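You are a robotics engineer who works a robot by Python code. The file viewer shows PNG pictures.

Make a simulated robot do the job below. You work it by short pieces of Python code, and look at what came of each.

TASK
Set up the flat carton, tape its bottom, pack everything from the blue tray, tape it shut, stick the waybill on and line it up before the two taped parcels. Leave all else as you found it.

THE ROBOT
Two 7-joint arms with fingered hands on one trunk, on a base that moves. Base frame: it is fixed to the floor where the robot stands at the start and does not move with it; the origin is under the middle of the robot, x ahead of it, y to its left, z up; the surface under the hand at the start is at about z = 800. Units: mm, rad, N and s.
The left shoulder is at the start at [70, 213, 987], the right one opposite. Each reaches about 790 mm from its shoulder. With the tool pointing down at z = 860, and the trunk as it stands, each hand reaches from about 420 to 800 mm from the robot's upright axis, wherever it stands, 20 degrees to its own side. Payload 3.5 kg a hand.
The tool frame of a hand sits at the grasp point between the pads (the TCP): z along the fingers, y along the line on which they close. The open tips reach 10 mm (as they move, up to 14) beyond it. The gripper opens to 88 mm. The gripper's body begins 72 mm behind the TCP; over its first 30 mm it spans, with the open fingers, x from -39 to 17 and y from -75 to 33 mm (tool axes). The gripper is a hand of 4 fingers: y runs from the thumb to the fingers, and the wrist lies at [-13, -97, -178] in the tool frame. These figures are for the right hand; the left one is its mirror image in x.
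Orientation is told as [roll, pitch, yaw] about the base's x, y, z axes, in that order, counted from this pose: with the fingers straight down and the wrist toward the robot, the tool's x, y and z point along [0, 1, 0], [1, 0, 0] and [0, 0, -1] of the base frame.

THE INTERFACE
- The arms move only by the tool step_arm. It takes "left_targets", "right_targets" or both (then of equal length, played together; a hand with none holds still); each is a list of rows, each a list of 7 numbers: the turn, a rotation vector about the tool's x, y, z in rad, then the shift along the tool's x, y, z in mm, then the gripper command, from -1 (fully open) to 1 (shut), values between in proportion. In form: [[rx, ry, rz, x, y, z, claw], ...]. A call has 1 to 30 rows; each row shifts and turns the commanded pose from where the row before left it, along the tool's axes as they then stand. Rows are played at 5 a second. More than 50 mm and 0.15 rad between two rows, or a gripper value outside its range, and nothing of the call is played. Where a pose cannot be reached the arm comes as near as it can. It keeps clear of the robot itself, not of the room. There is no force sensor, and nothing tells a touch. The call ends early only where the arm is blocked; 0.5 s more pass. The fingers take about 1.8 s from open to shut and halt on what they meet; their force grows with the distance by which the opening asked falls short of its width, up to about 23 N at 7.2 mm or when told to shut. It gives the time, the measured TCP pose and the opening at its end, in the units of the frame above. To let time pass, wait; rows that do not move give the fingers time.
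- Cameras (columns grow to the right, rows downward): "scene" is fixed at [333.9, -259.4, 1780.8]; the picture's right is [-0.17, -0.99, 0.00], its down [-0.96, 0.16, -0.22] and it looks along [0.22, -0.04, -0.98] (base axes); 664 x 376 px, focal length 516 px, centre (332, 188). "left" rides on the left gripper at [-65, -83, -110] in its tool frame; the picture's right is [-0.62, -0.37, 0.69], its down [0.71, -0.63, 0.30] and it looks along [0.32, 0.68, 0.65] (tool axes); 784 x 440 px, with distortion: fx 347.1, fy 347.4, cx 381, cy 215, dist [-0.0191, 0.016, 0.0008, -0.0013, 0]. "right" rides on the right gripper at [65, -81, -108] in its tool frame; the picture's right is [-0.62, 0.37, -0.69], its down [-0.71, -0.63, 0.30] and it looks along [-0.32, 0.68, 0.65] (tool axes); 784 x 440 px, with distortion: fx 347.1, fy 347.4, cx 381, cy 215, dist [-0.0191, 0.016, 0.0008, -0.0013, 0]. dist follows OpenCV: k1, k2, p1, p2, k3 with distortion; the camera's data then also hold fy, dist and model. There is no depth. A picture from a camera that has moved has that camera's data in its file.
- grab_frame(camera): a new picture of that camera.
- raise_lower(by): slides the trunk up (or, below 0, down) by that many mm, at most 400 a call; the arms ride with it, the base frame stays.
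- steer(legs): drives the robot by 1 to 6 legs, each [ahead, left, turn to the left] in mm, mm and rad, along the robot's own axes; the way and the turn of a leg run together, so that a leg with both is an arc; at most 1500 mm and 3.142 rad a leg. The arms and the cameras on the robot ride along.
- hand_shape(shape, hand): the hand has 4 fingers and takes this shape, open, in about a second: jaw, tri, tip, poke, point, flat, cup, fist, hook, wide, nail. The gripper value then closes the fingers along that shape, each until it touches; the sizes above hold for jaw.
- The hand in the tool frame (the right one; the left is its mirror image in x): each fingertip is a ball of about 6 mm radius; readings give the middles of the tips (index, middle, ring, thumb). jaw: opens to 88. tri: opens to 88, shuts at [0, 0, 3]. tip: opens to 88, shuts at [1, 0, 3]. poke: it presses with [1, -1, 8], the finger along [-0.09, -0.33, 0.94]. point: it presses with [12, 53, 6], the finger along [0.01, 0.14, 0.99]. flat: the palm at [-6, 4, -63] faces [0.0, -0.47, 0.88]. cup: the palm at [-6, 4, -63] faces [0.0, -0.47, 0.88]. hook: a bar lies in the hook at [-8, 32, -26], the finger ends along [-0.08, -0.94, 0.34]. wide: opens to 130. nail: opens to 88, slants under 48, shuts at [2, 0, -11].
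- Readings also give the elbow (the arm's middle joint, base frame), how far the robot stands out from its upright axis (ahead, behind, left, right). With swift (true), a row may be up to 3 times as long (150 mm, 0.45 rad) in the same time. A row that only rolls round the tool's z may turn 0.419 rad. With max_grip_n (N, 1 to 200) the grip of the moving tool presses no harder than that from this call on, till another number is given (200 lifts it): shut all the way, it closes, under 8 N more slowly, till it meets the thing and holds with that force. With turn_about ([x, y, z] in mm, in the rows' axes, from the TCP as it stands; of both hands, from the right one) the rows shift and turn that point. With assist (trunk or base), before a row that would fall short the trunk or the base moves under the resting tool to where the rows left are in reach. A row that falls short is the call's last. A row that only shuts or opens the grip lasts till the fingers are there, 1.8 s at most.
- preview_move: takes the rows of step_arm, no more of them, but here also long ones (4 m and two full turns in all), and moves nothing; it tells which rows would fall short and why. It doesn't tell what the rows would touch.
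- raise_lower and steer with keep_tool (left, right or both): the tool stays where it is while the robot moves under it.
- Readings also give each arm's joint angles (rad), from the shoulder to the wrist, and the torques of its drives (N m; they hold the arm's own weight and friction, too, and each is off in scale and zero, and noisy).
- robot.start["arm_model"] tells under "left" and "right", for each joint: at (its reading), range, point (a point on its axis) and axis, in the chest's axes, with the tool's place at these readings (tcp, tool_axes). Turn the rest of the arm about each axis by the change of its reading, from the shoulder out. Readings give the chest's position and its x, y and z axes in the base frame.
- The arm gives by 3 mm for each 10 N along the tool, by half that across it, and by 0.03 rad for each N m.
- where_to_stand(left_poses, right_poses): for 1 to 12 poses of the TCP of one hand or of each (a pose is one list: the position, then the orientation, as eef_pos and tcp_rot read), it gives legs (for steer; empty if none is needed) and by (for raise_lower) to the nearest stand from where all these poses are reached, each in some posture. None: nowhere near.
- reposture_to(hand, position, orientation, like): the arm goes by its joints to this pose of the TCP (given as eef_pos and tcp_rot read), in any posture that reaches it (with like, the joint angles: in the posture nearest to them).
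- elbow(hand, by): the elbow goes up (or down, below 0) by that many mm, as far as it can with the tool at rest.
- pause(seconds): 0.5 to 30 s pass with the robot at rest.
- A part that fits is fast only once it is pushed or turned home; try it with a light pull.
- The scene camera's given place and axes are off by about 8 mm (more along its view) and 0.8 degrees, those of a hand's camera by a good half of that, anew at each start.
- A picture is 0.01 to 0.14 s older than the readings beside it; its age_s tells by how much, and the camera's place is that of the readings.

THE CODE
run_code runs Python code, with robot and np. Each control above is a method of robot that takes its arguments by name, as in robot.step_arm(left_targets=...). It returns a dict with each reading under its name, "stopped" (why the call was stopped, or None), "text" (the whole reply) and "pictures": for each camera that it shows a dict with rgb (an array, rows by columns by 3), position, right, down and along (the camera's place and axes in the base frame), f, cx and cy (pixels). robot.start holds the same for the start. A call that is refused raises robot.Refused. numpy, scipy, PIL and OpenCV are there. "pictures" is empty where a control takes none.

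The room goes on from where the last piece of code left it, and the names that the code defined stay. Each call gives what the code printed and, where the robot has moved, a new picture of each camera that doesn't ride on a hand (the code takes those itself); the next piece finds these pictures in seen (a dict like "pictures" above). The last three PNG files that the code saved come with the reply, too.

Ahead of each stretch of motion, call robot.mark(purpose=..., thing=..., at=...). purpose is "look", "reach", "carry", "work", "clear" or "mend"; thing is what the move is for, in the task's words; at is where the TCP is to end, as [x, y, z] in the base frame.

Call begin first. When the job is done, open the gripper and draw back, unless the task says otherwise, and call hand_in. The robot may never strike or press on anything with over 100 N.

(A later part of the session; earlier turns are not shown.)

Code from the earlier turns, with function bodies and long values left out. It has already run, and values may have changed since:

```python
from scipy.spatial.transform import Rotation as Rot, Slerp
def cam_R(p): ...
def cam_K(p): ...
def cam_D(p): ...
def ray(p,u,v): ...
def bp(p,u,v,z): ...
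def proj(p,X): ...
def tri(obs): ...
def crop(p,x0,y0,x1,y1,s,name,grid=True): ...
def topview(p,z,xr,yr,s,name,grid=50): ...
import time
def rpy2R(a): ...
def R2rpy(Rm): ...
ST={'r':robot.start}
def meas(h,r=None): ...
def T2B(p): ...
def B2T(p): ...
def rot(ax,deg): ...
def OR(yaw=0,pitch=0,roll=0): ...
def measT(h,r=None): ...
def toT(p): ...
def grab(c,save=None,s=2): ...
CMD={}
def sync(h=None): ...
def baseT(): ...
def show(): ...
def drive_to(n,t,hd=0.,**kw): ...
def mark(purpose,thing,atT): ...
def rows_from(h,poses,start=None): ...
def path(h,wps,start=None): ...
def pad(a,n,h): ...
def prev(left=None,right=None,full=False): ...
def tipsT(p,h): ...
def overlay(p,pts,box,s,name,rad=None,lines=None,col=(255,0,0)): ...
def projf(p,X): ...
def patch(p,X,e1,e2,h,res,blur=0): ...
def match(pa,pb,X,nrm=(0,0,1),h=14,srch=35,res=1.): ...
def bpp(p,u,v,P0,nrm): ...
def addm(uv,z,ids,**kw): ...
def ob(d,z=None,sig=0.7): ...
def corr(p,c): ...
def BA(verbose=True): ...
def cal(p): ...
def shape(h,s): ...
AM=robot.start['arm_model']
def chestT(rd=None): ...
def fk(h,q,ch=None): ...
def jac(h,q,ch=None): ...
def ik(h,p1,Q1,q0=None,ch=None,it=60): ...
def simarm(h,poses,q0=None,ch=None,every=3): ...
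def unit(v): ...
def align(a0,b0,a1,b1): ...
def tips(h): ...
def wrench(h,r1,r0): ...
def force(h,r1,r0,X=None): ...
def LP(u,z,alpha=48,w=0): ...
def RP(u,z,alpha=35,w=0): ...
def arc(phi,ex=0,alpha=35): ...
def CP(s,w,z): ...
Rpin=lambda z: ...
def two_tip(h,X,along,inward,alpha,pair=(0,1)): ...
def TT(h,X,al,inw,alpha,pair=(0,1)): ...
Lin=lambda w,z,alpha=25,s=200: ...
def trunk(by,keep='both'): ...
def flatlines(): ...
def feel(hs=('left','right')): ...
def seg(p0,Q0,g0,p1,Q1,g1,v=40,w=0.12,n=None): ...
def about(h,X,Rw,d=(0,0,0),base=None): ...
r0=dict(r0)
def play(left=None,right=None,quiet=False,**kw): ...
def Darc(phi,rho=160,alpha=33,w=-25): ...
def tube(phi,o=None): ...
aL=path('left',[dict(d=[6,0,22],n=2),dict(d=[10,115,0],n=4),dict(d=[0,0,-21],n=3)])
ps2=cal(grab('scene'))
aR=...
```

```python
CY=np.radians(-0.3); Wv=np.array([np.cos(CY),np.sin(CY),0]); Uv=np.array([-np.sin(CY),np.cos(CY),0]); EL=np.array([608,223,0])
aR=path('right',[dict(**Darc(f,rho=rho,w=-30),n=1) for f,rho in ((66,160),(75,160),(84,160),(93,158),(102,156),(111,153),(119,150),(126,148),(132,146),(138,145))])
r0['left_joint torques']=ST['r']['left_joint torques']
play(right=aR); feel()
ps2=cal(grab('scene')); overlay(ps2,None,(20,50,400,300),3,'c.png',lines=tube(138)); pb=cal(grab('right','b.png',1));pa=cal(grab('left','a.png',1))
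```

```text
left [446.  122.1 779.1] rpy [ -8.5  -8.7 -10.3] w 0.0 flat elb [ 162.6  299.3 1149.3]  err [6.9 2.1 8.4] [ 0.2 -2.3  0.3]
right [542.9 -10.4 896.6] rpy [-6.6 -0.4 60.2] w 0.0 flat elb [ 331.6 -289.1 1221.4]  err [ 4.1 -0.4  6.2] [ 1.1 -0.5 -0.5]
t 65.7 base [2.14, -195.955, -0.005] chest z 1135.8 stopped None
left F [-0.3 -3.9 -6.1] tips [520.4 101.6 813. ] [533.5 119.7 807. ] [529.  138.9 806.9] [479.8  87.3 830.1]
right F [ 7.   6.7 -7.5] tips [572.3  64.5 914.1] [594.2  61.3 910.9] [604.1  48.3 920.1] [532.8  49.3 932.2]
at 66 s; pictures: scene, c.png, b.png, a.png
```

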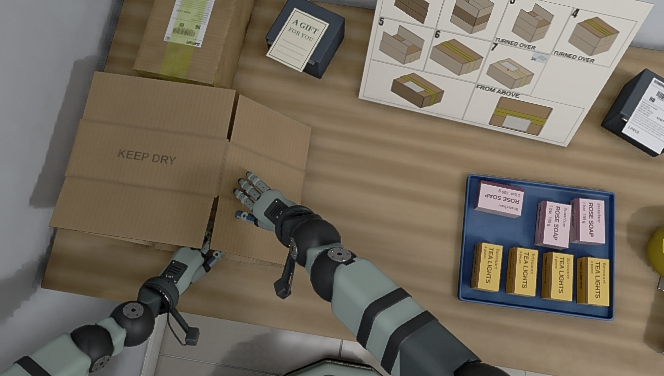

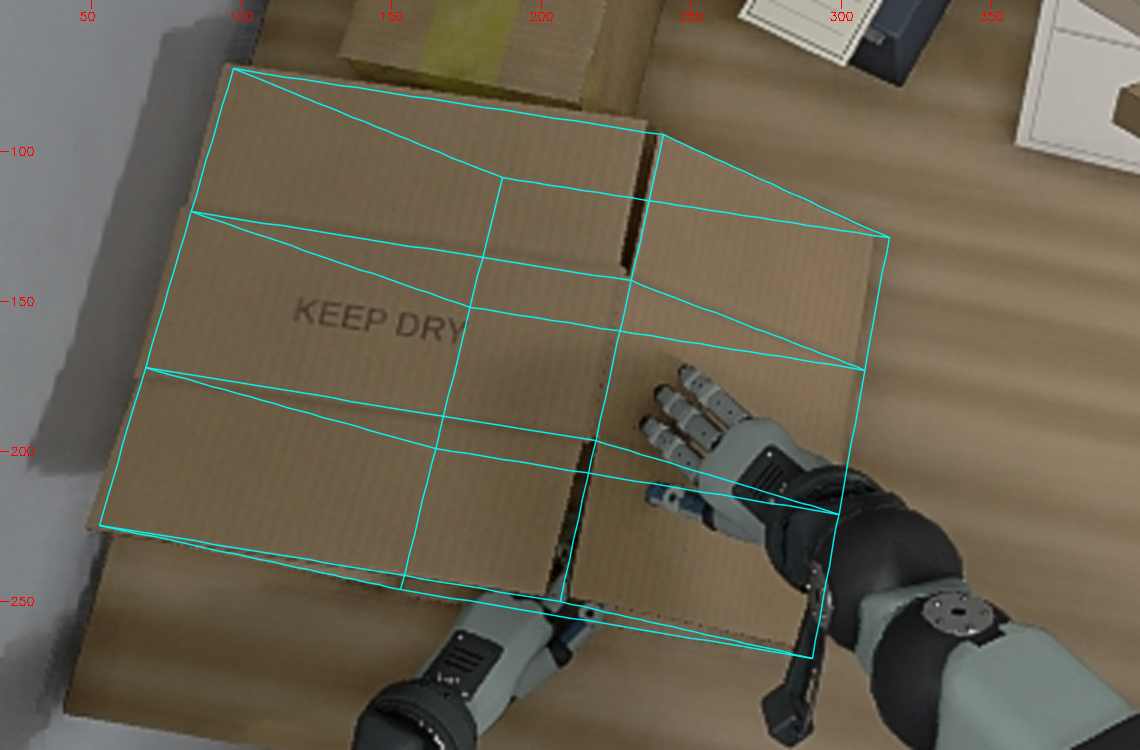

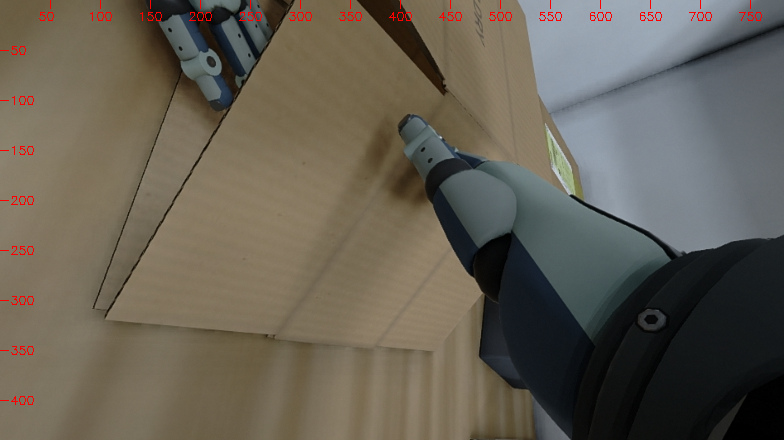

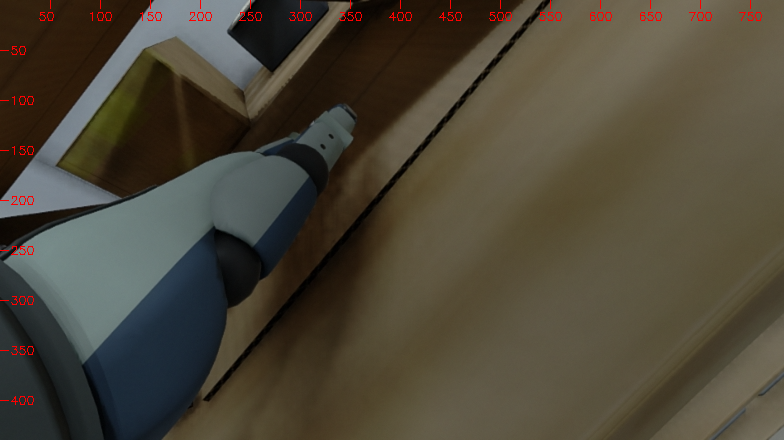

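```python
EL=np.array([608,228,0])
play(right=path('right',[dict(**Darc(f,rho=rho,w=-30),n=1) for f,rho in ((131,146),(124,148),(116,150),(108,153),(100,156),(92,158),(85,160))])); feel(['right'])
ps2=cal(grab('scene')); overlay(ps2,None,(20,50,400,300),3,'c.png',lines=tube(90)); pb=cal(grab('right','b.png',1))
```

```text
left [447.1 122.4 780.3] rpy [ -8.7  -8.7 -10.2] w 0.0 flat elb [ 164.7  298.1 1150.8]  err [8.1 2.4 9.6] [-0.  -2.3  0.5]
right [ 538.2 -128.2  947. ] rpy [-6.7  0.7 60.6] w 0.0 flat elb [ 325.1 -393.1 1292.7]  err [0.1 0.9 0.5] [ 0.1 -0.  -0.1]
t 67.6 base [2.202, -195.827, -0.005] chest z 1137.2 stopped None
right F [ 0.4 -2.4  2. ] tips [567.2 -52.  965.6] [587.5 -53.  963.9] [599.2 -68.7 969. ] [528.  -68.  981.7]
at 68 s; pictures: scene, c.png, b.png
```

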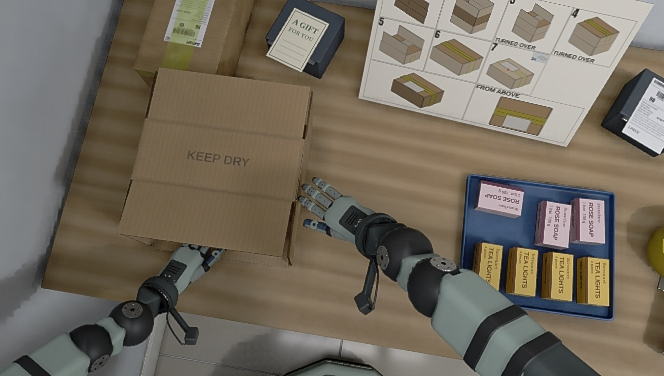

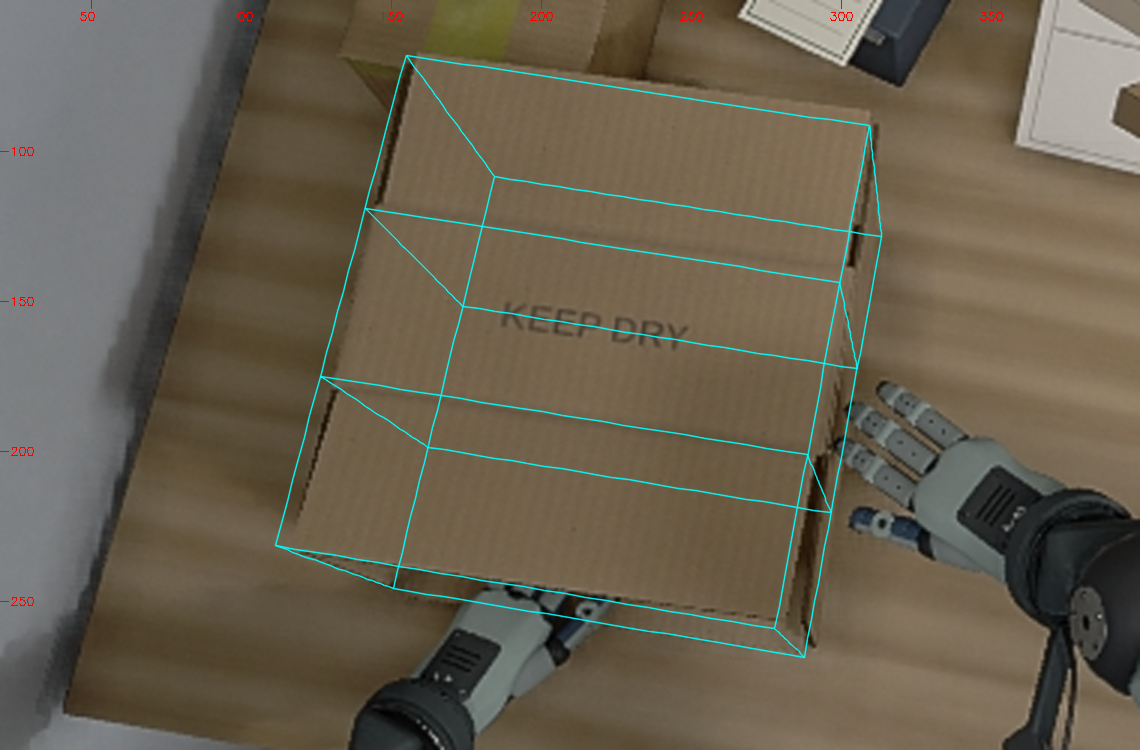

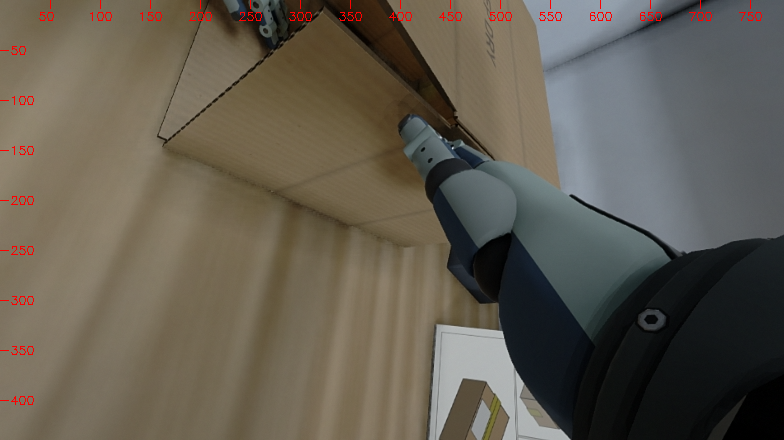

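```python
play(right=path('right',[dict(**Darc(f,rho=160,w=-30),n=1) for f in (80,75,70)])); feel(['right'])
ps2=cal(grab('scene')); overlay(ps2,None,(20,50,400,300),3,'c.png',lines=tube(80)); pb=cal(grab('right','b.png',1))
```

```text
left [447.3 122.3 780.3] rpy [ -8.7  -8.7 -10.2] w 0.0 flat elb [ 164.7  298.1 1150.8]  err [8.3 2.2 9.6] [-0.  -2.3  0.5]
right [ 538.6 -169.5  934. ] rpy [-6.7  0.7 60.8] w 0.0 flat elb [ 324.1 -427.  1291. ]  err [ 0.7 -0.  -1.6] [ 0.1 -0.   0.1]
t 68.6 base [2.202, -195.827, -0.005] chest z 1136.9 stopped None
right F [ 1.5 -0.3  0.4] tips [567.4 -93.2 952.6] [587.7 -94.2 950.9] [ 599.4 -109.8  956. ] [ 528.2 -109.3  968.7]
at 69 s; pictures: scene, c.png, b.png
```

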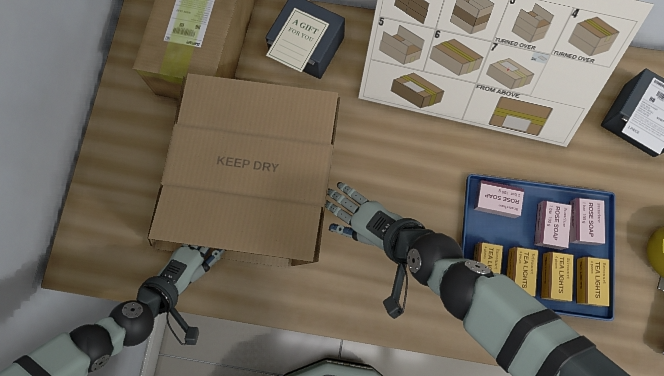

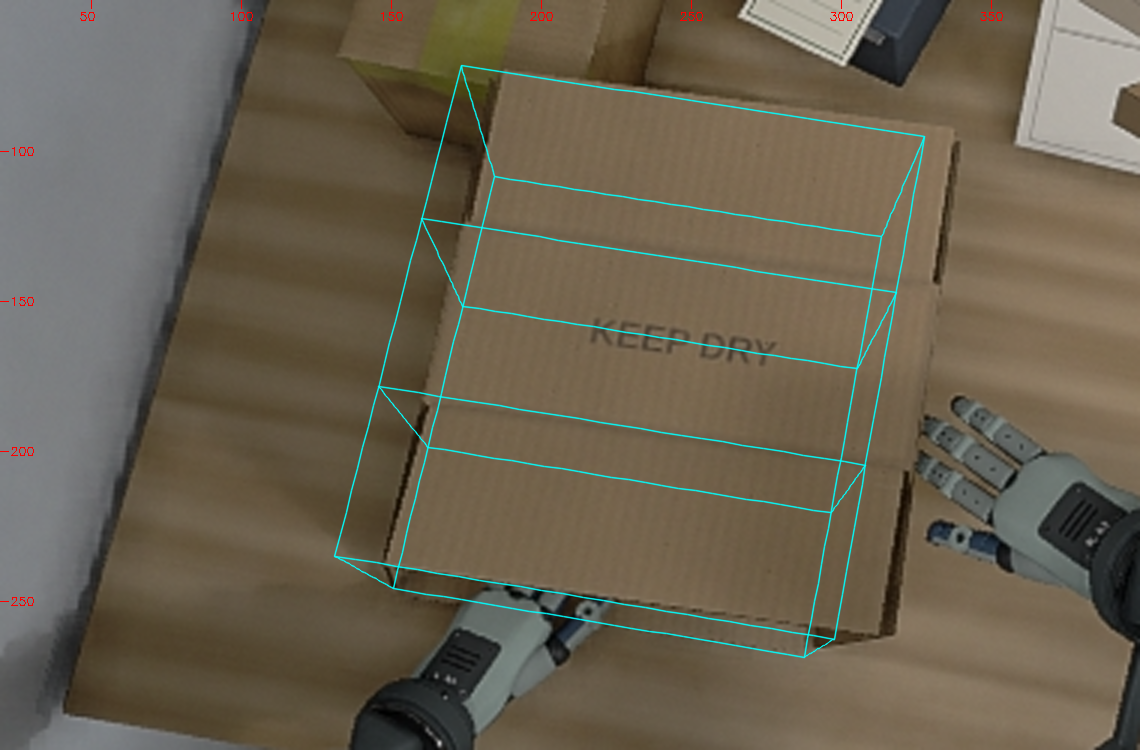

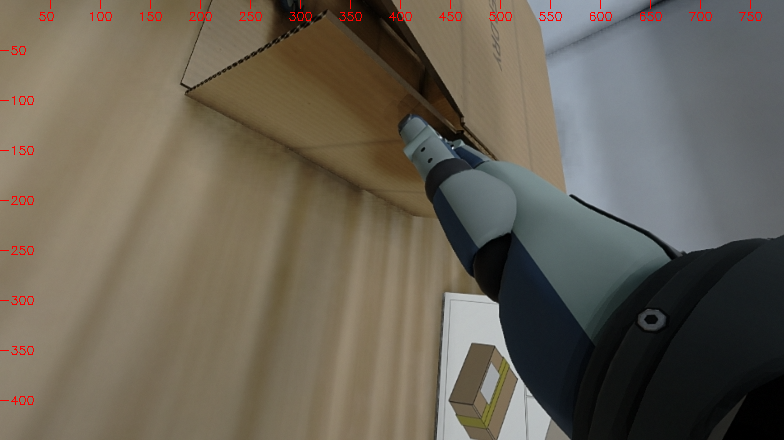

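```python
def frame(z,y):
    z=unit(z); y=unit(np.array(y,float)-z*(z@np.array(y,float))); return np.array([np.cross(y,z),y,z]).T
def standpath(pl,Ql,pr,Qr,cfin,n=14):
    c0=(pl+pr)/2; outl=[];outr=[]
    for i in range(1,n+1):
        a=i/n; th=90*a; Rw=rot('y',th); t=np.radians(th)
        c=c0+(np.array([cfin[0],cfin[1],0])-c0*[1,1,0])*a; c[2]=800+255*np.sin(t)+115*np.cos(t)+18
        outl.append((c+Rw@(pl-c0),Rw@Ql,1.));outr.append((c+Rw@(pr-c0),Rw@Qr,1.))
    return outl,outr
c,C=chestT()
for gam in (0,20):
  for dz in (0,140):
    ch=(c+[0,0,dz],C); print('== gam',gam,'dz',dz)
    zd=rot('y',gam)@Wv
    pl,Ql=CP(0,-115,915),frame(zd,-Uv); pr,Qr=CP(263,-115,915),frame(zd,Uv)
    sl,sr=standpath(pl,Ql,pr,Qr,(560,-110))
    for h,p,Q,s in (('left',pl,Ql,sl),('right',pr,Qr,sr)):
        q,_,_=ik(h,*CMD[h],ch=ch)
        a=path(h,[dict(p=p-Wv*50,R=Q),dict(p=p)])
        q=simarm(h,a[:-1],q,ch,every=100) ; simarm(h,s,q,ch,every=7)
```

```text
== gam 0 dz 0
0 e 0.0 q [2.05, 1.34, 0.26, 2.03, -0.1, 0.3, -1.53] elb [ 154.8  302.8 1146.1] wr [323.5 182.1 936.3]
17 e 24.7 q [-0.48, 1.66, 2.57, 1.6, -1.07, -0.61, -3.0] elb [ 103.2  312.5 1135.4] wr [286.7 341.  945.5]
0 e 5.0 q [-0.39, 1.83, 2.57, 1.75, -0.93, -0.46, -3.0] elb [ 121.7  306.4 1183.6] wr [320.9 313.2 997.5]
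7 e 49.3 q [-0.36, 2.57, 2.57, 1.75, -1.04, -0.56, -1.9] elb [ 183.5  191.1 1351.5] wr [ 396.5  255.4 1203.8]
13 e 161.0 q [-0.64, 2.57, 2.57, 1.47, -1.47, -0.68, -1.14] elb [ 237.3  190.8 1314.6] wr [ 426.4  270.  1186.3]
0 e 0.0 q [2.22, 0.08, 0.71, 1.73, 0.23, 0.01, -1.01] elb [ 323.  -412.7 1298. ] wr [ 460.1 -234.4 1108.7]
13 e 9.0 q [1.72, -0.4, 0.47, 1.74, -1.02, 1.4, -3.0] elb [ 341.7 -282.  1150.8] wr [ 292.1 -127.6  937.1]
0 e 0.0 q [1.73, -0.08, 0.78, 1.87, -0.72, 1.21, -3.0] elb [ 365.9 -364.7 1163.7] wr [ 320.7 -145.1  993.4]
7 e 0.0 q [1.59, 0.3, 2.18, 1.7, 1.37, 0.32, -2.1] elb [ 362.1 -474.6 1159. ] wr [ 429.3 -248.7 1236.8]
13 e 0.0 q [1.95, 0.17, 1.54, 0.72, 1.47, -0.75, -2.43] elb [ 349.1 -430.1 1245.4] wr [ 572.5 -337.5 1252. ]
== gam 0 dz 140
0 e 0.0 q [1.31, 0.94, 0.43, 1.56, -0.62, 0.31, -1.38] elb [ 247.2  247.4 1203.2] wr [323.4 182.1 936.3]
17 e 0.0 q [0.44, 1.02, 1.42, 0.8, -1.42, -0.62, -2.85] elb [ 148.9  253.1 1112.9] wr [290.6 326.6 927.6]
0 e 0.0 q [1.01, 1.24, 0.9, 1.27, -1.16, -0.48, -3.0] elb [ 165.8  288.9 1199.5] wr [323.  311.7 993.1]
7 e 0.0 q [2.56, 0.87, -0.07, 1.82, -0.28, -0.43, -2.33] elb [ 204.6  243.6 1418.2] wr [ 430.6  208.1 1235.1]
13 e 0.0 q [2.11, 0.52, 0.36, 1.27, -0.11, -1.01, -1.69] elb [ 314.1  153.9 1387.4] wr [ 572.6  119.4 1249.7]
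0 e 0.0 q [1.86, -0.0, 0.59, 1.58, 0.1, 0.21, -1.14] elb [ 363.5 -392.3 1338.4] wr [ 460.1 -234.4 1108.7]
13 e 13.5 q [1.18, -0.4, 0.25, 1.18, -1.07, 1.19, -3.0] elb [ 312.1 -287.8 1148.6] wr [ 298.7 -131.9  934.1]
0 e 0.0 q [1.4, -0.3, 0.39, 1.44, -1.02, 1.18, -2.98] elb [ 343.8 -310.5 1203.6] wr [ 320.7 -145.1  993.3]
7 e 0.0 q [1.73, 0.44, 1.4, 1.86, 0.64, 0.34, -2.06] elb [ 349.7 -510.1 1316. ] wr [ 429.3 -248.7 1236.8]
13 e 0.1 q [1.76, 0.36, 1.33, 1.15, 0.93, -0.64, -2.12] elb [ 356.  -486.6 1323.9] wr [ 572.6 -337.5 1252. ]
== gam 20 dz 0
0 e 0.0 q [2.07, 1.34, 0.26, 2.02, -0.07, 0.27, -1.51] elb [ 154.8  302.7 1147.4] wr [326.3 185.2 937.9]
16 e 0.0 q [-0.07, 1.8, 2.3, 1.76, -0.65, -0.55, -3.0] elb [  98.8  309.5 1181.4] wr [305.7 326.6 987.7]
0 e 0.0 q [-0.05, 1.89, 2.51, 1.8, -0.4, -0.53, -2.86] elb [ 103.4  302.4 1213.3] wr [ 344.7  311.7 1051.1]
7 e 0.0 q [2.07, 0.94, 1.5, 1.22, 1.47, -0.69, -2.8] elb [ 249.2  239.  1229.1] wr [ 487.   208.1 1260.8]
13 e 0.0 q [1.93, 0.17, 0.35, 0.35, 0.71, -2.01, -2.11] elb [ 358.7   55.2 1215.5] wr [ 632.6  119.3 1234.7]
0 e 0.0 q [2.21, 0.08, 0.71, 1.73, 0.23, -0.01, -1.01] elb [ 323.6 -412.6 1297.1] wr [ 461.5 -233.6 1109. ]
11 e 0.1 q [2.04, -0.4, 0.81, 1.88, 0.45, 1.12, -1.47] elb [ 318.2 -274.7 1238.6] wr [ 303.4 -130.3  987.7]
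0 e 0.0 q [2.24, -0.29, 0.79, 1.91, 0.28, 0.85, -1.49] elb [ 304.  -306.  1293.6] wr [ 342.4 -145.2 1051.4]
7 e 0.0 q [2.42, 0.19, 0.83, 1.56, 0.19, -0.55, -1.41] elb [ 281.8 -444.2 1345.6] wr [ 485.6 -248.7 1262.6]
13 e 0.1 q [2.02, 0.1, 0.77, 0.7, 0.2, -1.55, -1.3] elb [ 349.7 -418.1 1245.7] wr [ 632.6 -337.5 1237. ]
== gam 20 dz 140
0 e 0.0 q [1.32, 0.94, 0.42, 1.55, -0.6, 0.28, -1.37] elb [ 247.5  247.8 1205.2] wr [326.3 185.2 937.9]
16 e 0.0 q [1.28, 1.06, 0.17, 1.14, -1.42, -0.21, -2.68] elb [ 211.8  271.  1206.6] wr [305.7 326.6 987.7]
0 e 0.0 q [1.77, 1.02, -0.13, 1.4, -1.21, -0.25, -2.65] elb [ 229.2  270.7 1277.7] wr [ 344.7  311.6 1051.1]
7 e 0.0 q [2.36, 0.5, -0.28, 1.53, -0.76, -0.68, -1.72] elb [ 274.7  166.2 1438. ] wr [ 487.   208.1 1260.8]
13 e 0.2 q [1.76, 0.41, 0.51, 0.68, -0.47, -1.55, -1.15] elb [ 351.7  121.1 1304.1] wr [ 632.6  119.2 1234.7]
0 e 0.0 q [1.86, -0.0, 0.6, 1.57, 0.1, 0.19, -1.15] elb [ 363.6 -392.1 1337.9] wr [ 461.4 -233.6 1109. ]
11 e 0.0 q [1.48, -0.37, 0.47, 1.52, -0.43, 1.17, -2.34] elb [ 341.4 -291.5 1226.1] wr [ 303.4 -130.2  987.6]
0 e 0.0 q [1.6, -0.15, 0.71, 1.66, -0.23, 0.99, -2.33] elb [ 363.7 -347.8 1263.1] wr [ 342.4 -145.2 1051.4]
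7 e 0.0 q [1.88, 0.34, 1.24, 1.61, 0.62, -0.15, -1.83] elb [ 350.2 -481.4 1356.3] wr [ 485.6 -248.7 1262.6]
13 e 0.0 q [1.76, 0.03, 0.85, 0.6, 0.71, -1.36, -1.9] elb [ 368.  -397.4 1313. ] wr [ 632.6 -337.5 1237. ]
at 69 s; pictures: none, as the robot has not moved
```

```python
def P_(d,g=-1.): return (np.array(d['p'],float),d['R'],g)
for gam in (0,12):
    zd=rot('y',gam)@Wv
    pl,Ql=CP(0,-115,900),frame(zd,Uv); pr,Qr=CP(263,-115,915),frame(zd,Uv)
    sl,sr=standpath(pl,Ql,pr,Qr,(560,-80),n=9)
    l1=[(CMD['left'][0]+[-60,0,50],CMD['left'][1],-1.),(pl-Wv*50,Ql,-1.),(pl,Ql,-1.)]
    r1=[(CMD['right'][0]+[-60,-40,0],CMD['right'][1],-1.),(pr-Wv*50,Qr,-1.),(pr,Qr,-1.)]
    print('gam',gam)
    r=prev(l1+[l1[-1]]*3+sl,[(*CMD['right'],-1.)]*3+r1+sr,full=True)
    q=simarm('left',path('left',[dict(p=p,R=Q) for p,Q,g in l1]),every=100); simarm('left',sl,q,every=4)
```

```text
gam 0
left hand would fall short: row 7, 8, 9, 10, 11, 12, 13, 14, 15 (row 7: joint 1, 2 at its end (1 is at the shoulder); short by 30.0 mm and 0.07 rad; another posture of the arm reaches the last pose; with assist the robot looks for a place from which the rows are in reach)
right hand would fall short: row 5, 6, 7 (row 5: joint 2 at its end (1 is at the shoulder); short by 8.0 mm and 0.052 rad; another posture of the arm reaches the last pose; with assist the robot looks for a place from which the rows are in reach)
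left fingertips at the last pose, as now bent (base frame): [[576.0, -58.0, 1097.0], [561.0, -44.0, 1091.0], [542.0, -45.0, 1095.0], [588.0, -98.0, 1116.0]]
right fingertips at the last pose, as now bent (base frame): [[485.0, -306.0, 1095.0], [506.0, -304.0, 1091.0], [521.0, -317.0, 1094.0], [452.0, -330.0, 1113.0]]
0 e 0.1 q [2.35, 1.63, 0.22, 2.14, 0.29, 0.3, -1.51] elb [  88.6  312.2 1108.8] wr [302.7 181.2 957.4]
21 e 0.0 q [2.92, 2.57, -0.23, 1.96, -0.98, 0.41, -1.31] elb [ 47.6 172.3 885.5] wr [314.6 132.6 887.4]
0 e 12.2 q [2.97, 2.57, -0.11, 2.24, -0.93, 0.79, -1.63] elb [ 61.  175.2 886.2] wr [311.1 125.2 981.5]
4 e 138.6 q [2.97, 1.78, -0.0, 2.51, -0.68, 1.77, -1.23] elb [  86.9  293.9 1030.5] wr [ 292.   112.4 1123. ]
8 e 131.5 q [1.08, 0.41, 2.57, 1.48, -0.23, 2.01, -1.84] elb [ 333.   114.5 1026.9] wr [ 545.3   -9.4 1190.4]
gam 12
left hand would fall short: row 7, 8, 9, 10, 11, 12, 13, 14, 15 (row 7: joint 1, 2 at its end (1 is at the shoulder); short by 49.0 mm and 0.122 rad; the last pose is in reach with the trunk moved by -50.0 mm; with assist the robot looks for a place from which the rows are in reach)
left fingertips at the last pose, as now bent (base frame): [[580.0, -59.0, 1094.0], [564.0, -45.0, 1093.0], [546.0, -46.0, 1101.0], [595.0, -100.0, 1108.0]]
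right fingertips at the last pose, as now bent (base frame): [[490.0, -307.0, 1097.0], [509.0, -305.0, 1089.0], [524.0, -318.0, 1088.0], [460.0, -333.0, 1120.0]]
0 e 0.1 q [2.35, 1.63, 0.22, 2.14, 0.29, 0.3, -1.51] elb [  88.6  312.2 1108.8] wr [302.7 181.2 957.4]
20 e 0.0 q [2.92, 2.57, -0.16, 2.07, -0.93, 0.67, -1.51] elb [ 49.4 174.  886.3] wr [315.9 132.6 924.7]
0 e 23.9 q [2.97, 2.57, 0.03, 2.3, -0.74, 1.04, -1.66] elb [ 61.5 178.6 888.4] wr [ 309.9  137.7 1012.7]
4 e 178.6 q [2.97, 1.79, 0.1, 2.46, -0.84, 2.01, -1.58] elb [ 101.3  311.6 1111.2] wr [ 296.5  132.9 1149.1]
8 e 66.0 q [1.74, -0.09, 2.44, 0.03, -0.09, 2.01, -1.88] elb [ 359.9  -28.2 1206.6] wr [ 652.2  -38.1 1245. ]
at 69 s; pictures: scene
```

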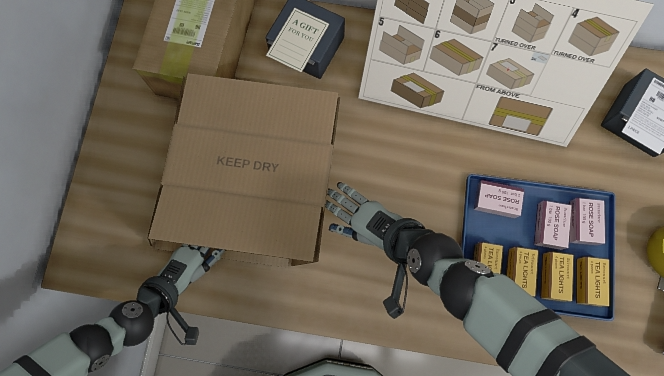

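```python
_AM={h:dict(p=np.array(AM[h]['point']),a=np.array(AM[h]['axis'])/np.linalg.norm(AM[h]['axis'],axis=1)[:,None],at=np.array(AM[h]['at']),tcp=np.array(AM[h]['tcp']),T=Rot.from_matrix(np.array(AM[h]['tool_axes']).T).as_matrix(),lo=np.array(AM[h]['range'])[:,0],hi=np.array(AM[h]['range'])[:,1]) for h in AM}
for m in _AM.values():
    m['K']=np.array([[[0,-a[2],a[1]],[a[2],0,-a[0]],[-a[1],a[0],0]] for a in m['a']]); m['K2']=m['K']@m['K']
I3=np.eye(3)
def fk(h,q,ch=None):
    m=_AM[h]; c,C=ch or chestT(); d=np.asarray(q)-m['at']
    Ri=I3+np.sin(d)[:,None,None]*m['K']+(1-np.cos(d))[:,None,None]*m['K2']
    Rm=C; t=c; P=np.empty((7,3));A=np.empty((7,3))
    for i in range(7):
        P[i]=Rm@m['p'][i]+t; A[i]=Rm@m['a'][i]; Rm=Rm@Ri[i]; t=P[i]-Rm@m['p'][i]
    return Rm@m['tcp']+t,Rm@m['T'],P,A
def logR(M):
    v=np.array([M[2,1]-M[1,2],M[0,2]-M[2,0],M[1,0]-M[0,1]])/2; s=np.linalg.norm(v); a=np.arctan2(s,(np.trace(M)-1)/2)
    return v*(a/s) if s>1e-8 else v
def ik(h,p1,Q1,q0=None,ch=None,it=40,ns=0.0):
    m=_AM[h]; ch=ch or chestT(); q=np.array(ST['r'][h+'_joint angles'] if q0 is None else q0,float); lo,hi=m['lo'],m['hi']
    for k in range(it):
        p,Q,P,A=fk(h,q,ch); J=np.vstack([np.cross(A,p-P).T,A.T*200]); e=np.concatenate([p1-p,200*logR(Q1@Q.T)]); en=np.linalg.norm(e)
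        if en<.3 and (ns==0 or k>5): break
        g=np.zeros(7)
        if ns and k<6: g=ns*(np.clip(0.45-(q-lo),0,1)-np.clip(0.45-(hi-q),0,1))
        free=np.ones(7,bool)
        for _ in range(3):
            Jf=J*free; dq=g*free+Jf.T@np.linalg.solve(Jf@Jf.T+25*np.eye(6),e-Jf@(g*free))
            bad=((q>=hi-1e-4)&(dq>0))|((q<=lo+1e-4)&(dq<0))
            if not bad.any(): break
            free&=~bad
        dq*=min(1,.25/(np.abs(dq).max()+1e-9)); q=np.clip(q+dq,lo,hi)
    return q,float(en),P
def chest_at(n,t,z,hd=0): return np.array([n,t,z],float),rot('z',hd)
def track(h,poses,q0,ch,ns=0.6):
    m=_AM[h]; q=q0; emax=0; mg=9; worst=None; Qs=[]
    for i,(p,Q,g) in enumerate(poses):
        q,e,P=ik(h,p,Q,q,ch,ns=ns); emax=max(emax,e); mm=np.minimum(q-m['lo'],m['hi']-q); mm[3]=min(q[3]-0.35,m['hi'][3]-q[3])
        if mm.min()<mg: mg=mm.min(); worst=(i,int(mm.argmin())+1)
        Qs.append(q)
    return Qs,emax,mg,worst
def best_track(h,poses,ch,seeds=None):
    s=1 if h=='left' else -1; out=[]
    for q0 in seeds or [[2.2,.3,.5*s,1.6,.3*s,0,0],[1.4,.7,1.2*s,1.6,0,0,0],[.5,.5,1.8*s,1.6,0,0,0],[2.2,.3,-.6*s,1.6,0,0,0]]:
        for j7 in (-1.8,0,1.8):
            q=np.array(q0,float); q[6]=j7
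            for _ in range(3): q,e,P=ik(h,poses[0][0],poses[0][1],q,ch,ns=.6)
            if e>1: continue
            if any(np.abs(q-o[0][0]).max()<.25 for o in out): continue
            out.append(track(h,poses,q,ch))
    out=[o for o in out if o[1]<2]
    return max(out,key=lambda o:o[2]) if out else None
t0=time.time()
for shift in (0,-150):
 for gam in (0,20):
  zd=rot('y',gam)@Wv
  for bn,bz in ((-80,1137),(-80,1270),(-160,1200)):
    ch=chest_at(bn,-195,bz); s=f'shift {shift} gam {gam} base {bn} {bz}: '
    for nm,h,yy in (('Lout','left',-Uv),('Lin','left',Uv),('Rout','right',Uv)):
        pl,Ql=CP(-shift,-115,905),frame(zd,yy); pr,Qr=CP(263-shift,-115,905),frame(zd,yy)
        sl,sr=standpath(pl,Ql,pr,Qr,(470,-80),n=7)
        p,Q,sx=(pl,Ql,sl) if h=='left' else (pr,Qr,sr)
        o=best_track(h,[(p-Wv*45,Q,0),(p,Q,0)]+sx,ch)
        s+=f' {nm} '+('-' if o is None else f'{o[2]:.2f}{o[3]}')
    print(s)
print(time.time()-t0)
```

```text
shift 0 gam 0 base -80 1137:  Lout 0.10(0, 7) Lin 0.01(3, 5) Rout 0.04(0, 2)
shift 0 gam 0 base -80 1270:  Lout - Lin 0.11(3, 5) Rout 0.00(0, 2)
shift 0 gam 0 base -160 1200:  Lout - Lin 0.09(8, 2) Rout 0.06(8, 4)
shift 0 gam 20 base -80 1137:  Lout 0.19(8, 6) Lin 0.00(8, 2) Rout 0.16(8, 4)
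shift 0 gam 20 base -80 1270:  Lout 0.30(1, 4) Lin 0.04(8, 2) Rout 0.17(8, 4)
shift 0 gam 20 base -160 1200:  Lout - Lin - Rout -
shift -150 gam 0 base -80 1137:  Lout - Lin - Rout -
shift -150 gam 0 base -80 1270:  Lout - Lin - Rout -
shift -150 gam 0 base -160 1200:  Lout -0.08(8, 4) Lin 0.00(0, 5) Rout 0.14(8, 4)
shift -150 gam 20 base -80 1137:  Lout 0.14(0, 7) Lin 0.00(8, 2) Rout 0.36(8, 4)
shift -150 gam 20 base -80 1270:  Lout 0.12(0, 7) Lin 0.00(0, 5) Rout 0.33(0, 2)
shift -150 gam 20 base -160 1200:  Lout - Lin - Rout -
26.164963245391846
at 69 s; pictures: none, as the robot has not moved
```

```python
def standpath(pl,Ql,pr,Qr,cfin,n=14,hand=90,hb=115):
    c0=(pl+pr)/2; outl=[];outr=[]
    for i in range(1,n+1):
        a=i/n; t=np.radians(90*a); Rw=rot('y',hand*a)
        c=c0+(np.array([cfin[0],cfin[1],0])-c0*[1,1,0])*a; c[2]=800+255*np.sin(t)+hb*np.cos(t)+18
        outl.append((c+(pl-c0),Rw@Ql,1.));outr.append((c+(pr-c0),Rw@Qr,1.))
    return outl,outr
for gam,hand in ((20,90),(15,90),(25,80)):
  zd=rot('y',gam)@Wv
  for bn,bz in ((0,1270),(-50,1270),(-50,1200)):
    ch=chest_at(bn,-195,bz); s=f'gam {gam} base {bn} {bz}: '
    pl,Ql=CP(0,-115,905),frame(zd,-Uv); pr,Qr=CP(263,-115,905),frame(zd,Uv)
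    sl,sr=standpath(pl,Ql,pr,Qr,(480,-70),n=7,hand=hand,hb=105)
    for h,p,Q,sx,d in (('left',pl,Ql,sl,[-80,0,40]),('right',pr,Qr,sr,[-40,-40,0])):
        q=np.array(ST['r'][h+'_joint angles']); c,C=chestT()
        for a in (.33,.66,1): q,e,P=ik(h,*CMD[h],q,chest_at(bn*a,-195,c[2]+(bz-c[2])*a),ns=.6)
        a=path(h,[dict(d=d),dict(p=p-zd*48,R=Q,w=.25),dict(p=p)])
        Qs,e,mg,wst=track(h,a+sx,q,ch)
        s+=f'\n    {h} e {e:.1f} mg {mg:.2f}{wst} of {len(a)} pinch q {np.round(Qs[len(a)-1],2).tolist()} end {np.round(Qs[-1],2).tolist()}'
    print(s)
```

```text
gam 20 base 0 1270: 
    left e 0.2 mg 0.14(15, 7) of 18 pinch q [1.15, 1.12, 0.59, 1.1, -1.17, -0.42, -2.73] end [2.13, 0.56, 0.25, 1.27, -0.22, -1.32, -1.48]
    right e 0.1 mg 0.11(10, 2) of 13 pinch q [1.35, -0.21, 0.6, 1.41, -0.55, 1.0, -2.65] end [1.74, 0.28, 1.36, 1.17, 1.04, -0.83, -1.91]
gam 20 base -50 1270: 
    left e 0.0 mg 0.27(15, 7) of 18 pinch q [1.04, 1.01, 0.8, 0.86, -1.1, -0.49, -2.61] end [1.92, 0.49, 0.45, 0.91, 0.01, -1.5, -1.62]
    right e 0.1 mg 0.21(10, 2) of 13 pinch q [1.31, -0.17, 0.69, 1.23, -0.46, 0.81, -2.63] end [1.76, 0.02, 1.07, 0.68, 1.01, -1.18, -2.05]
gam 20 base -50 1200: 
    left e 0.0 mg 0.25(15, 7) of 18 pinch q [1.58, 1.1, 0.29, 1.19, -1.09, -0.39, -2.64] end [2.04, 0.5, 0.44, 0.9, -0.2, -1.61, -1.36]
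    right e 0.1 mg 0.24(10, 2) of 13 pinch q [1.49, -0.09, 0.82, 1.48, -0.32, 0.88, -2.6] end [1.91, 0.01, 1.01, 0.69, 0.99, -1.32, -1.97]
gam 15 base 0 1270: 
    left e 0.1 mg 0.04(18, 7) of 18 pinch q [0.97, 1.11, 0.81, 1.03, -1.21, -0.45, -2.78] end [2.2, 0.57, 0.22, 1.37, -0.18, -1.21, -1.57]
    right e 0.1 mg 0.02(10, 2) of 13 pinch q [1.34, -0.29, 0.48, 1.35, -0.66, 1.07, -2.67] end [1.72, 0.34, 1.43, 1.28, 1.04, -0.7, -1.91]
gam 15 base -50 1270: 
    left e 0.1 mg 0.23(18, 7) of 18 pinch q [0.88, 0.99, 1.0, 0.77, -1.14, -0.54, -2.66] end [2.0, 0.52, 0.43, 1.03, 0.05, -1.37, -1.7]
    right e 0.1 mg 0.13(10, 2) of 13 pinch q [1.29, -0.23, 0.58, 1.18, -0.56, 0.87, -2.65] end [1.77, 0.13, 1.22, 0.87, 1.01, -0.96, -2.05]
gam 15 base -50 1200: 
    left e 0.0 mg 0.19(15, 7) of 18 pinch q [1.44, 1.11, 0.44, 1.15, -1.14, -0.4, -2.7] end [2.12, 0.52, 0.37, 1.01, -0.24, -1.49, -1.39]
    right e 0.1 mg 0.17(10, 2) of 13 pinch q [1.5, -0.16, 0.7, 1.45, -0.46, 0.95, -2.63] end [1.92, 0.1, 1.16, 0.84, 1.04, -1.11, -2.0]
gam 25 base 0 1270: 
    left e 0.0 mg 0.20(15, 7) of 18 pinch q [1.31, 1.11, 0.41, 1.15, -1.12, -0.4, -2.68] end [2.19, 0.55, 0.15, 1.35, -0.35, -1.21, -1.46]
    right e 0.1 mg 0.19(9, 2) of 12 pinch q [1.35, -0.14, 0.73, 1.45, -0.43, 0.93, -2.62] end [1.72, 0.34, 1.43, 1.28, 1.04, -0.69, -1.91]
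gam 25 base -50 1270: 
    left e 0.0 mg 0.33(15, 7) of 18 pinch q [1.18, 1.02, 0.64, 0.92, -1.06, -0.47, -2.56] end [2.0, 0.52, 0.39, 1.03, -0.08, -1.37, -1.61]
    right e 0.1 mg 0.26(9, 2) of 12 pinch q [1.31, -0.12, 0.81, 1.27, -0.34, 0.75, -2.61] end [1.76, 0.13, 1.23, 0.86, 1.04, -0.96, -2.06]
gam 25 base -50 1200: 
    left e 0.0 mg 0.32(15, 7) of 18 pinch q [1.69, 1.07, 0.18, 1.22, -1.04, -0.4, -2.57] end [2.11, 0.53, 0.36, 1.01, -0.3, -1.49, -1.34]
    right e 0.1 mg 0.29(9, 2) of 12 pinch q [1.5, -0.05, 0.91, 1.5, -0.17, 0.82, -2.51] end [1.92, 0.1, 1.16, 0.85, 1.03, -1.11, -1.99]
at 69 s; pictures: none, as the robot has not moved
```

```python
mark('reach','short flap of the carton',CP(0,-115,905))
aR=path('right',[dict(**Darc(f,rho=158,w=-30),n=1) for f in (76,82,86)])
aL=path('left',[dict(n=3),dict(d=[4,0,22],n=2),dict(d=[-50,25,25],n=2)])
r=prev(aL,aR); play(aL,aR)
trunk(80,keep='right'); 
n0,t0,a0=baseT(); keepR=CMD['right']; drive_to(-50,-195,0,keep_tool='right'); show(); print(CMD['right'][0]-keepR[0])
shape('left','jaw')
ps=cal(grab('scene')); overlay(ps,None,(60,50,400,320),3,'c.png',lines=tube(88)); pa=cal(grab('left'));overlay(pa,None,(0,0,784,440),2,'a.png',lines=tube(88))
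```

```text
every row is in reach
left fingertips at the last pose, as now bent (base frame): [[486.0, -35.0, 852.0], [503.0, -24.0, 845.0], [506.0, -5.0, 845.0], [445.0, -35.0, 870.0]]
right fingertips at the last pose, as now bent (base frame): [[521.0, -232.0, 965.0], [540.0, -241.0, 963.0], [547.0, -259.0, 968.0], [479.0, -235.0, 980.0]]
left [396.3 146.6 820.1] rpy [ -8.9  -6.9 -10.6] w 0.0 flat elb [  31.9  299.9 1071.1]  err [3.3 1.6 2.4] [ 0.1 -0.5 -0. ]
right [ 538.9 -124.1  947. ] rpy [-6.7  0.8 60.6] w 80.5 flat elb [ 324.1 -393.2 1289.8]  err [0.8 2.1 2.1] [-0.   0.  -0.1]
t 71.0 base [2.202, -195.827, -0.005] chest z 1137.2 stopped None
left [397.2 145.1 900.3] rpy [ -8.9  -6.9 -10.6] w 0.0 flat elb [  33.2  304.5 1147.3]  err [0. 0. 0.] [0. 0. 0.]
right [ 538.7 -124.7  944.3] rpy [-6.7  0.8 60.6] w 0.0 flat elb [ 349.7 -381.7 1321.1]  err [ 0.6  1.5 -0.6] [-0.   0.  -0.1]
t 72.9 base [2.202, -195.827, -0.005] chest z 1214.7 stopped None
left [345.7 147.7 899.6] rpy [ -8.9  -6.7 -10.2] w 0.0 flat elb [ -21.9  303.2 1149.6]  err [0. 0. 0.] [0. 0. 0.]
right [ 542.1 -124.9  946.1] rpy [-6.6  0.9 60.4] w 0.0 flat elb [ 307.5 -367.6 1295.2]  err [0. 0. 0.] [0. 0. 0.]
t 74.7 base [-45.104, -193.347, 0.004] chest z 1214.1 stopped None
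[3.9 1.3 1.2]
left jaw [[-4.8, 53.4, 0.2], [8.4, 52.1, 2.9], [24.4, 56.3, -2.9], [-7.3, -45.3, 3.0]] 84.0
at 76 s; pictures: scene, c.png, a.png
```

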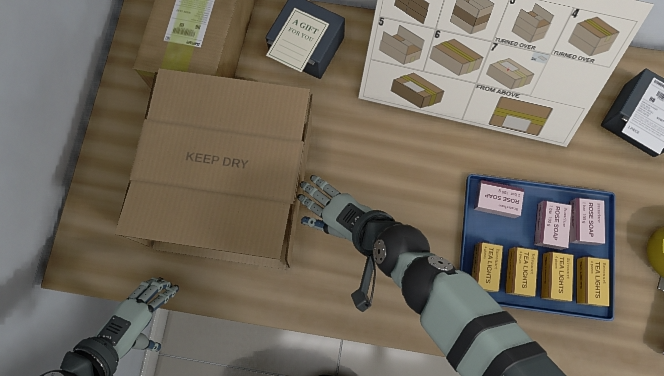

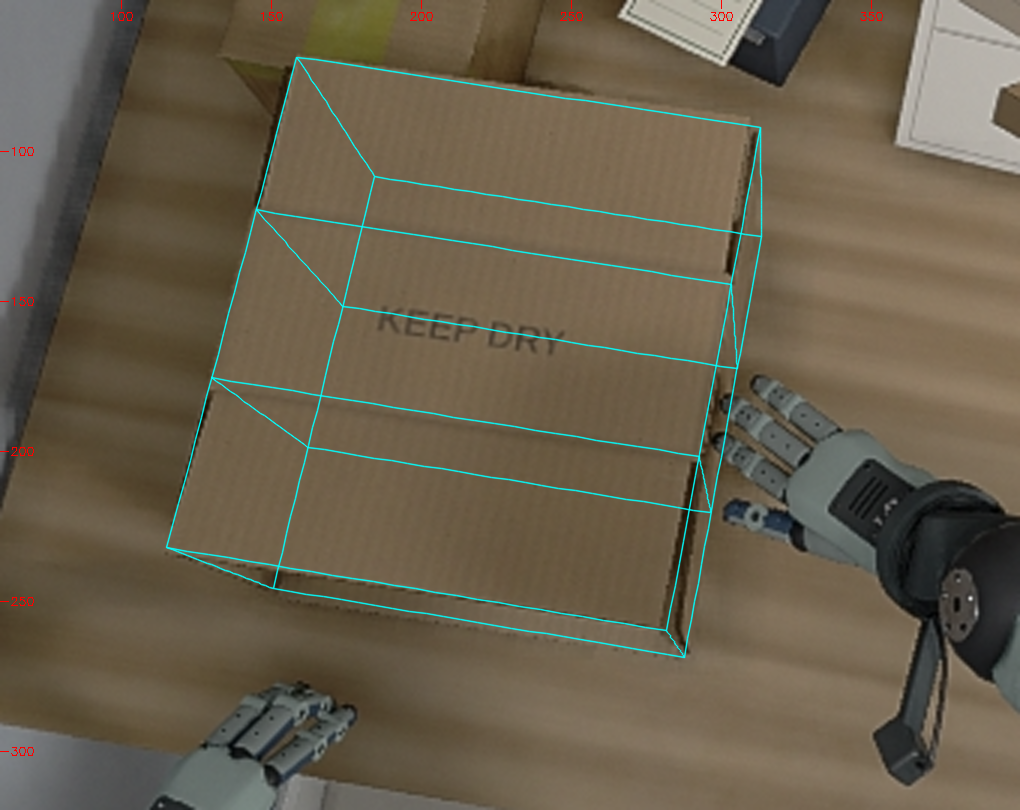

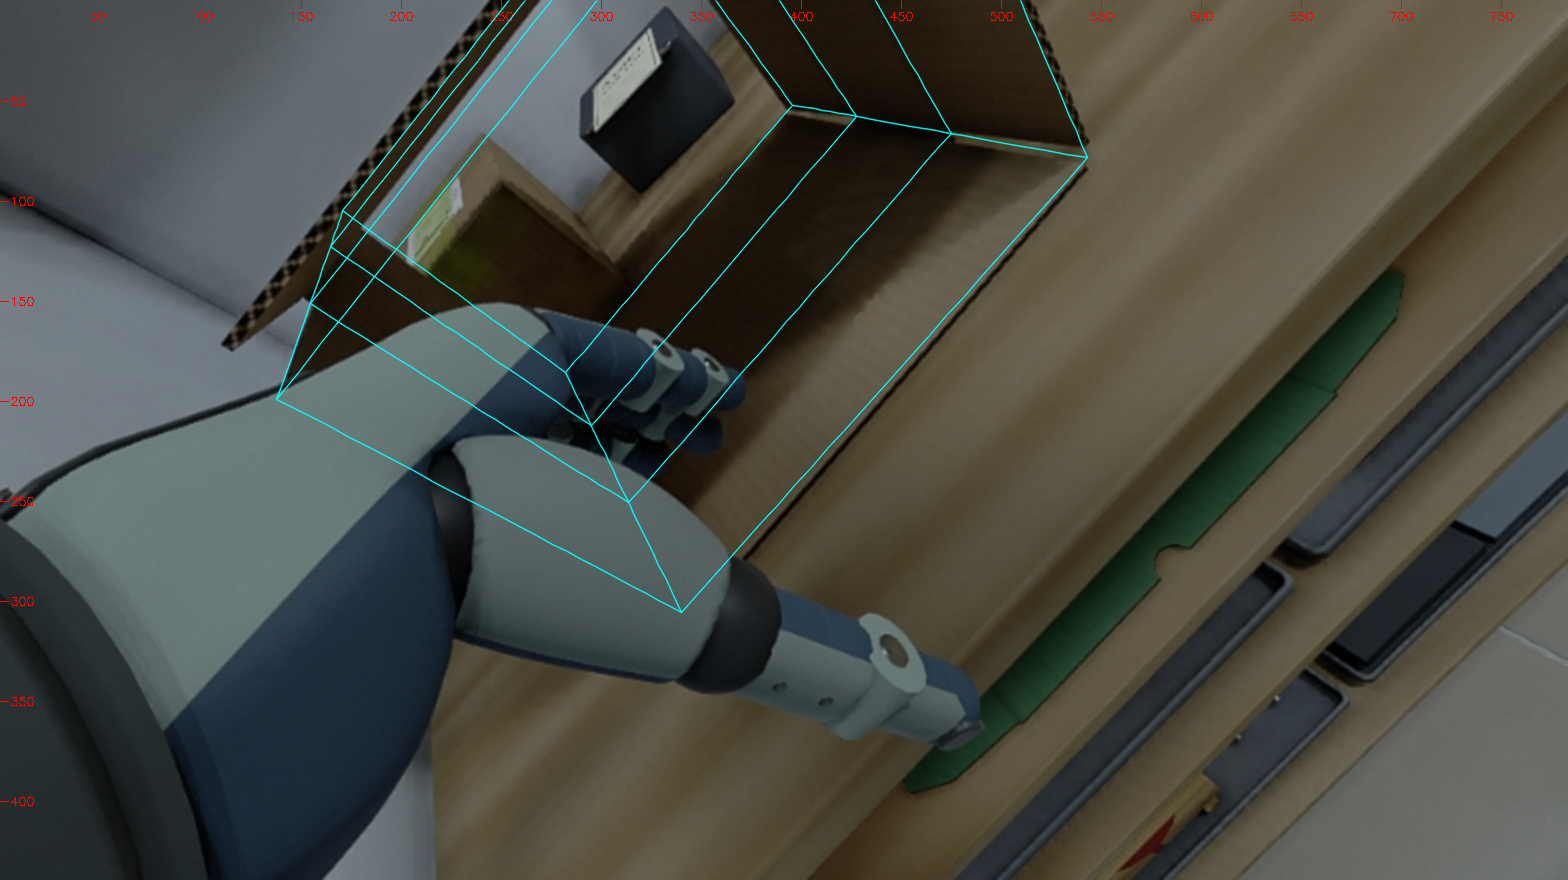

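```python
print(ST['r']['left_joint angles'],ST['r']['right_joint angles'])
EL=np.array([608,229,0]); gam=22; zd=rot('y',gam)@Wv
pl,Ql=CP(1,-113,905),frame(zd,-Uv); pr,Qr=CP(264,-113,905),frame(zd,Uv)
sl,sr=standpath(pl,Ql,pr,Qr,(480,-70),n=8,hand=85,hb=105)
l1=[(pl-zd*55,Ql,-0.4),(pl,Ql,-.4)]
r=prev(l1+sl,full=True)
a=path('left',[dict(p=pl-zd*55,R=Ql),dict(p=pl)])
Qs,e,mg,wst=track('left',a+sl,ST['r']['left_joint angles'],chestT()); print(e,mg,wst)
for q in Qs[::3]: print(np.round(q,2).tolist(),fk('left',q)[2][3])
```

```text
[2.257, 1.885, 0.606, 2.173, 0.623, 0.237, -1.588] [1.925, -0.075, 0.66, 1.246, 0.18, -0.209, -1.012]
every row is in reach
left fingertips at the last pose, as now bent (base frame): [[451.0, -146.0, 1075.0], [464.0, -150.0, 1070.0], [478.0, -159.0, 1070.0], [481.0, -53.0, 1074.0]]
0.29857438747566906 0.0047774273709890736 (12, 7)
[2.27, 1.89, 0.58, 2.16, 0.56, 0.24, -1.72] [ -18.3  305.  1146.4]
[2.27, 1.92, 0.55, 2.11, 0.42, 0.15, -2.16] [ -26.7  301.6 1138.7]
[2.27, 1.92, 0.5, 2.03, 0.28, -0.01, -2.55] [ -26.2  301.5 1137.9]
[2.02, 1.74, 0.53, 1.9, -0.05, -0.22, -2.8] [   3.8  312.9 1176. ]
[1.78, 1.59, 0.6, 1.72, -0.32, -0.44, -3.0] [  41.2  315.  1193.1]
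[1.72, 1.13, 0.12, 1.33, -1.09, -0.38, -2.7] [ 155.8  285.8 1204.9]
[2.44, 0.89, -0.25, 1.62, -0.64, -0.49, -2.37] [ 161.4  254.8 1333.3]
[2.5, 0.63, -0.06, 1.45, -0.42, -0.97, -1.76] [ 191.1  195.6 1386.2]
[2.1, 0.52, 0.36, 1.04, -0.27, -1.48, -1.37] [ 263.6  159.4 1322.4]
at 76 s; pictures: scene
```

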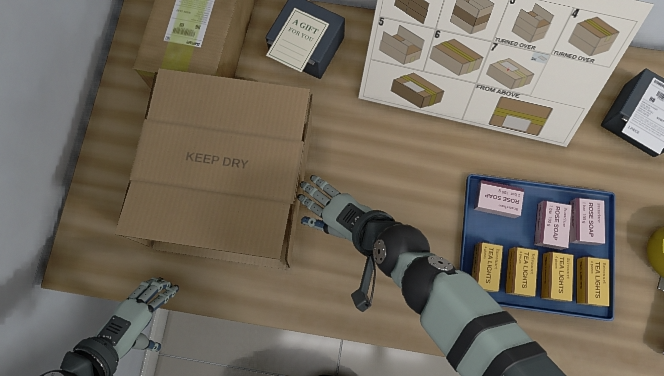

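```python
a=path('left',[dict(p=pl-zd*50,R=Ql,g=-0.4,w=0.135)])
play(a); print(ST['r']['stands out'],ST['r']['left_joint angles']); print(tips('left'))
ps=cal(grab('scene')); overlay(ps,tips('left'),(60,150,300,340),4,'c.png',lines=tube(89)); pa=cal(grab('left'));overlay(pa,tips('left'),(0,0,784,440),2,'a.png',lines=tube(89),rad=6)
```

```text
left [448.7 229.9 923.2] rpy [ 68.1  -0.1 -90.3] w 63.9 jaw elb [ 116.5  298.8 1218.1]  err [ 0.1  1.1 -0.5] [-0.1 -0.1  0.1]
right [ 540.9 -125.5  946.4] rpy [-6.6  0.9 60.5] w 80.5 flat elb [ 307.  -368.5 1296.7]  err [-1.2 -0.5  0.3] [ 0.  -0.   0.1]
t 79.3 base [-45.104, -193.347, 0.004] chest z 1216.1 stopped None
[659.0, 265.0, 589.0, 271.0] [1.897, 1.269, 0.079, 1.48, -0.927, -0.468, -2.852]
[[449.1 192.8 917.4]
 [455.  192.7 929.9]
 [456.6 191.8 944.7]
 [451.4 267.  921.9]]
at 79 s; pictures: scene, c.png, a.png
```

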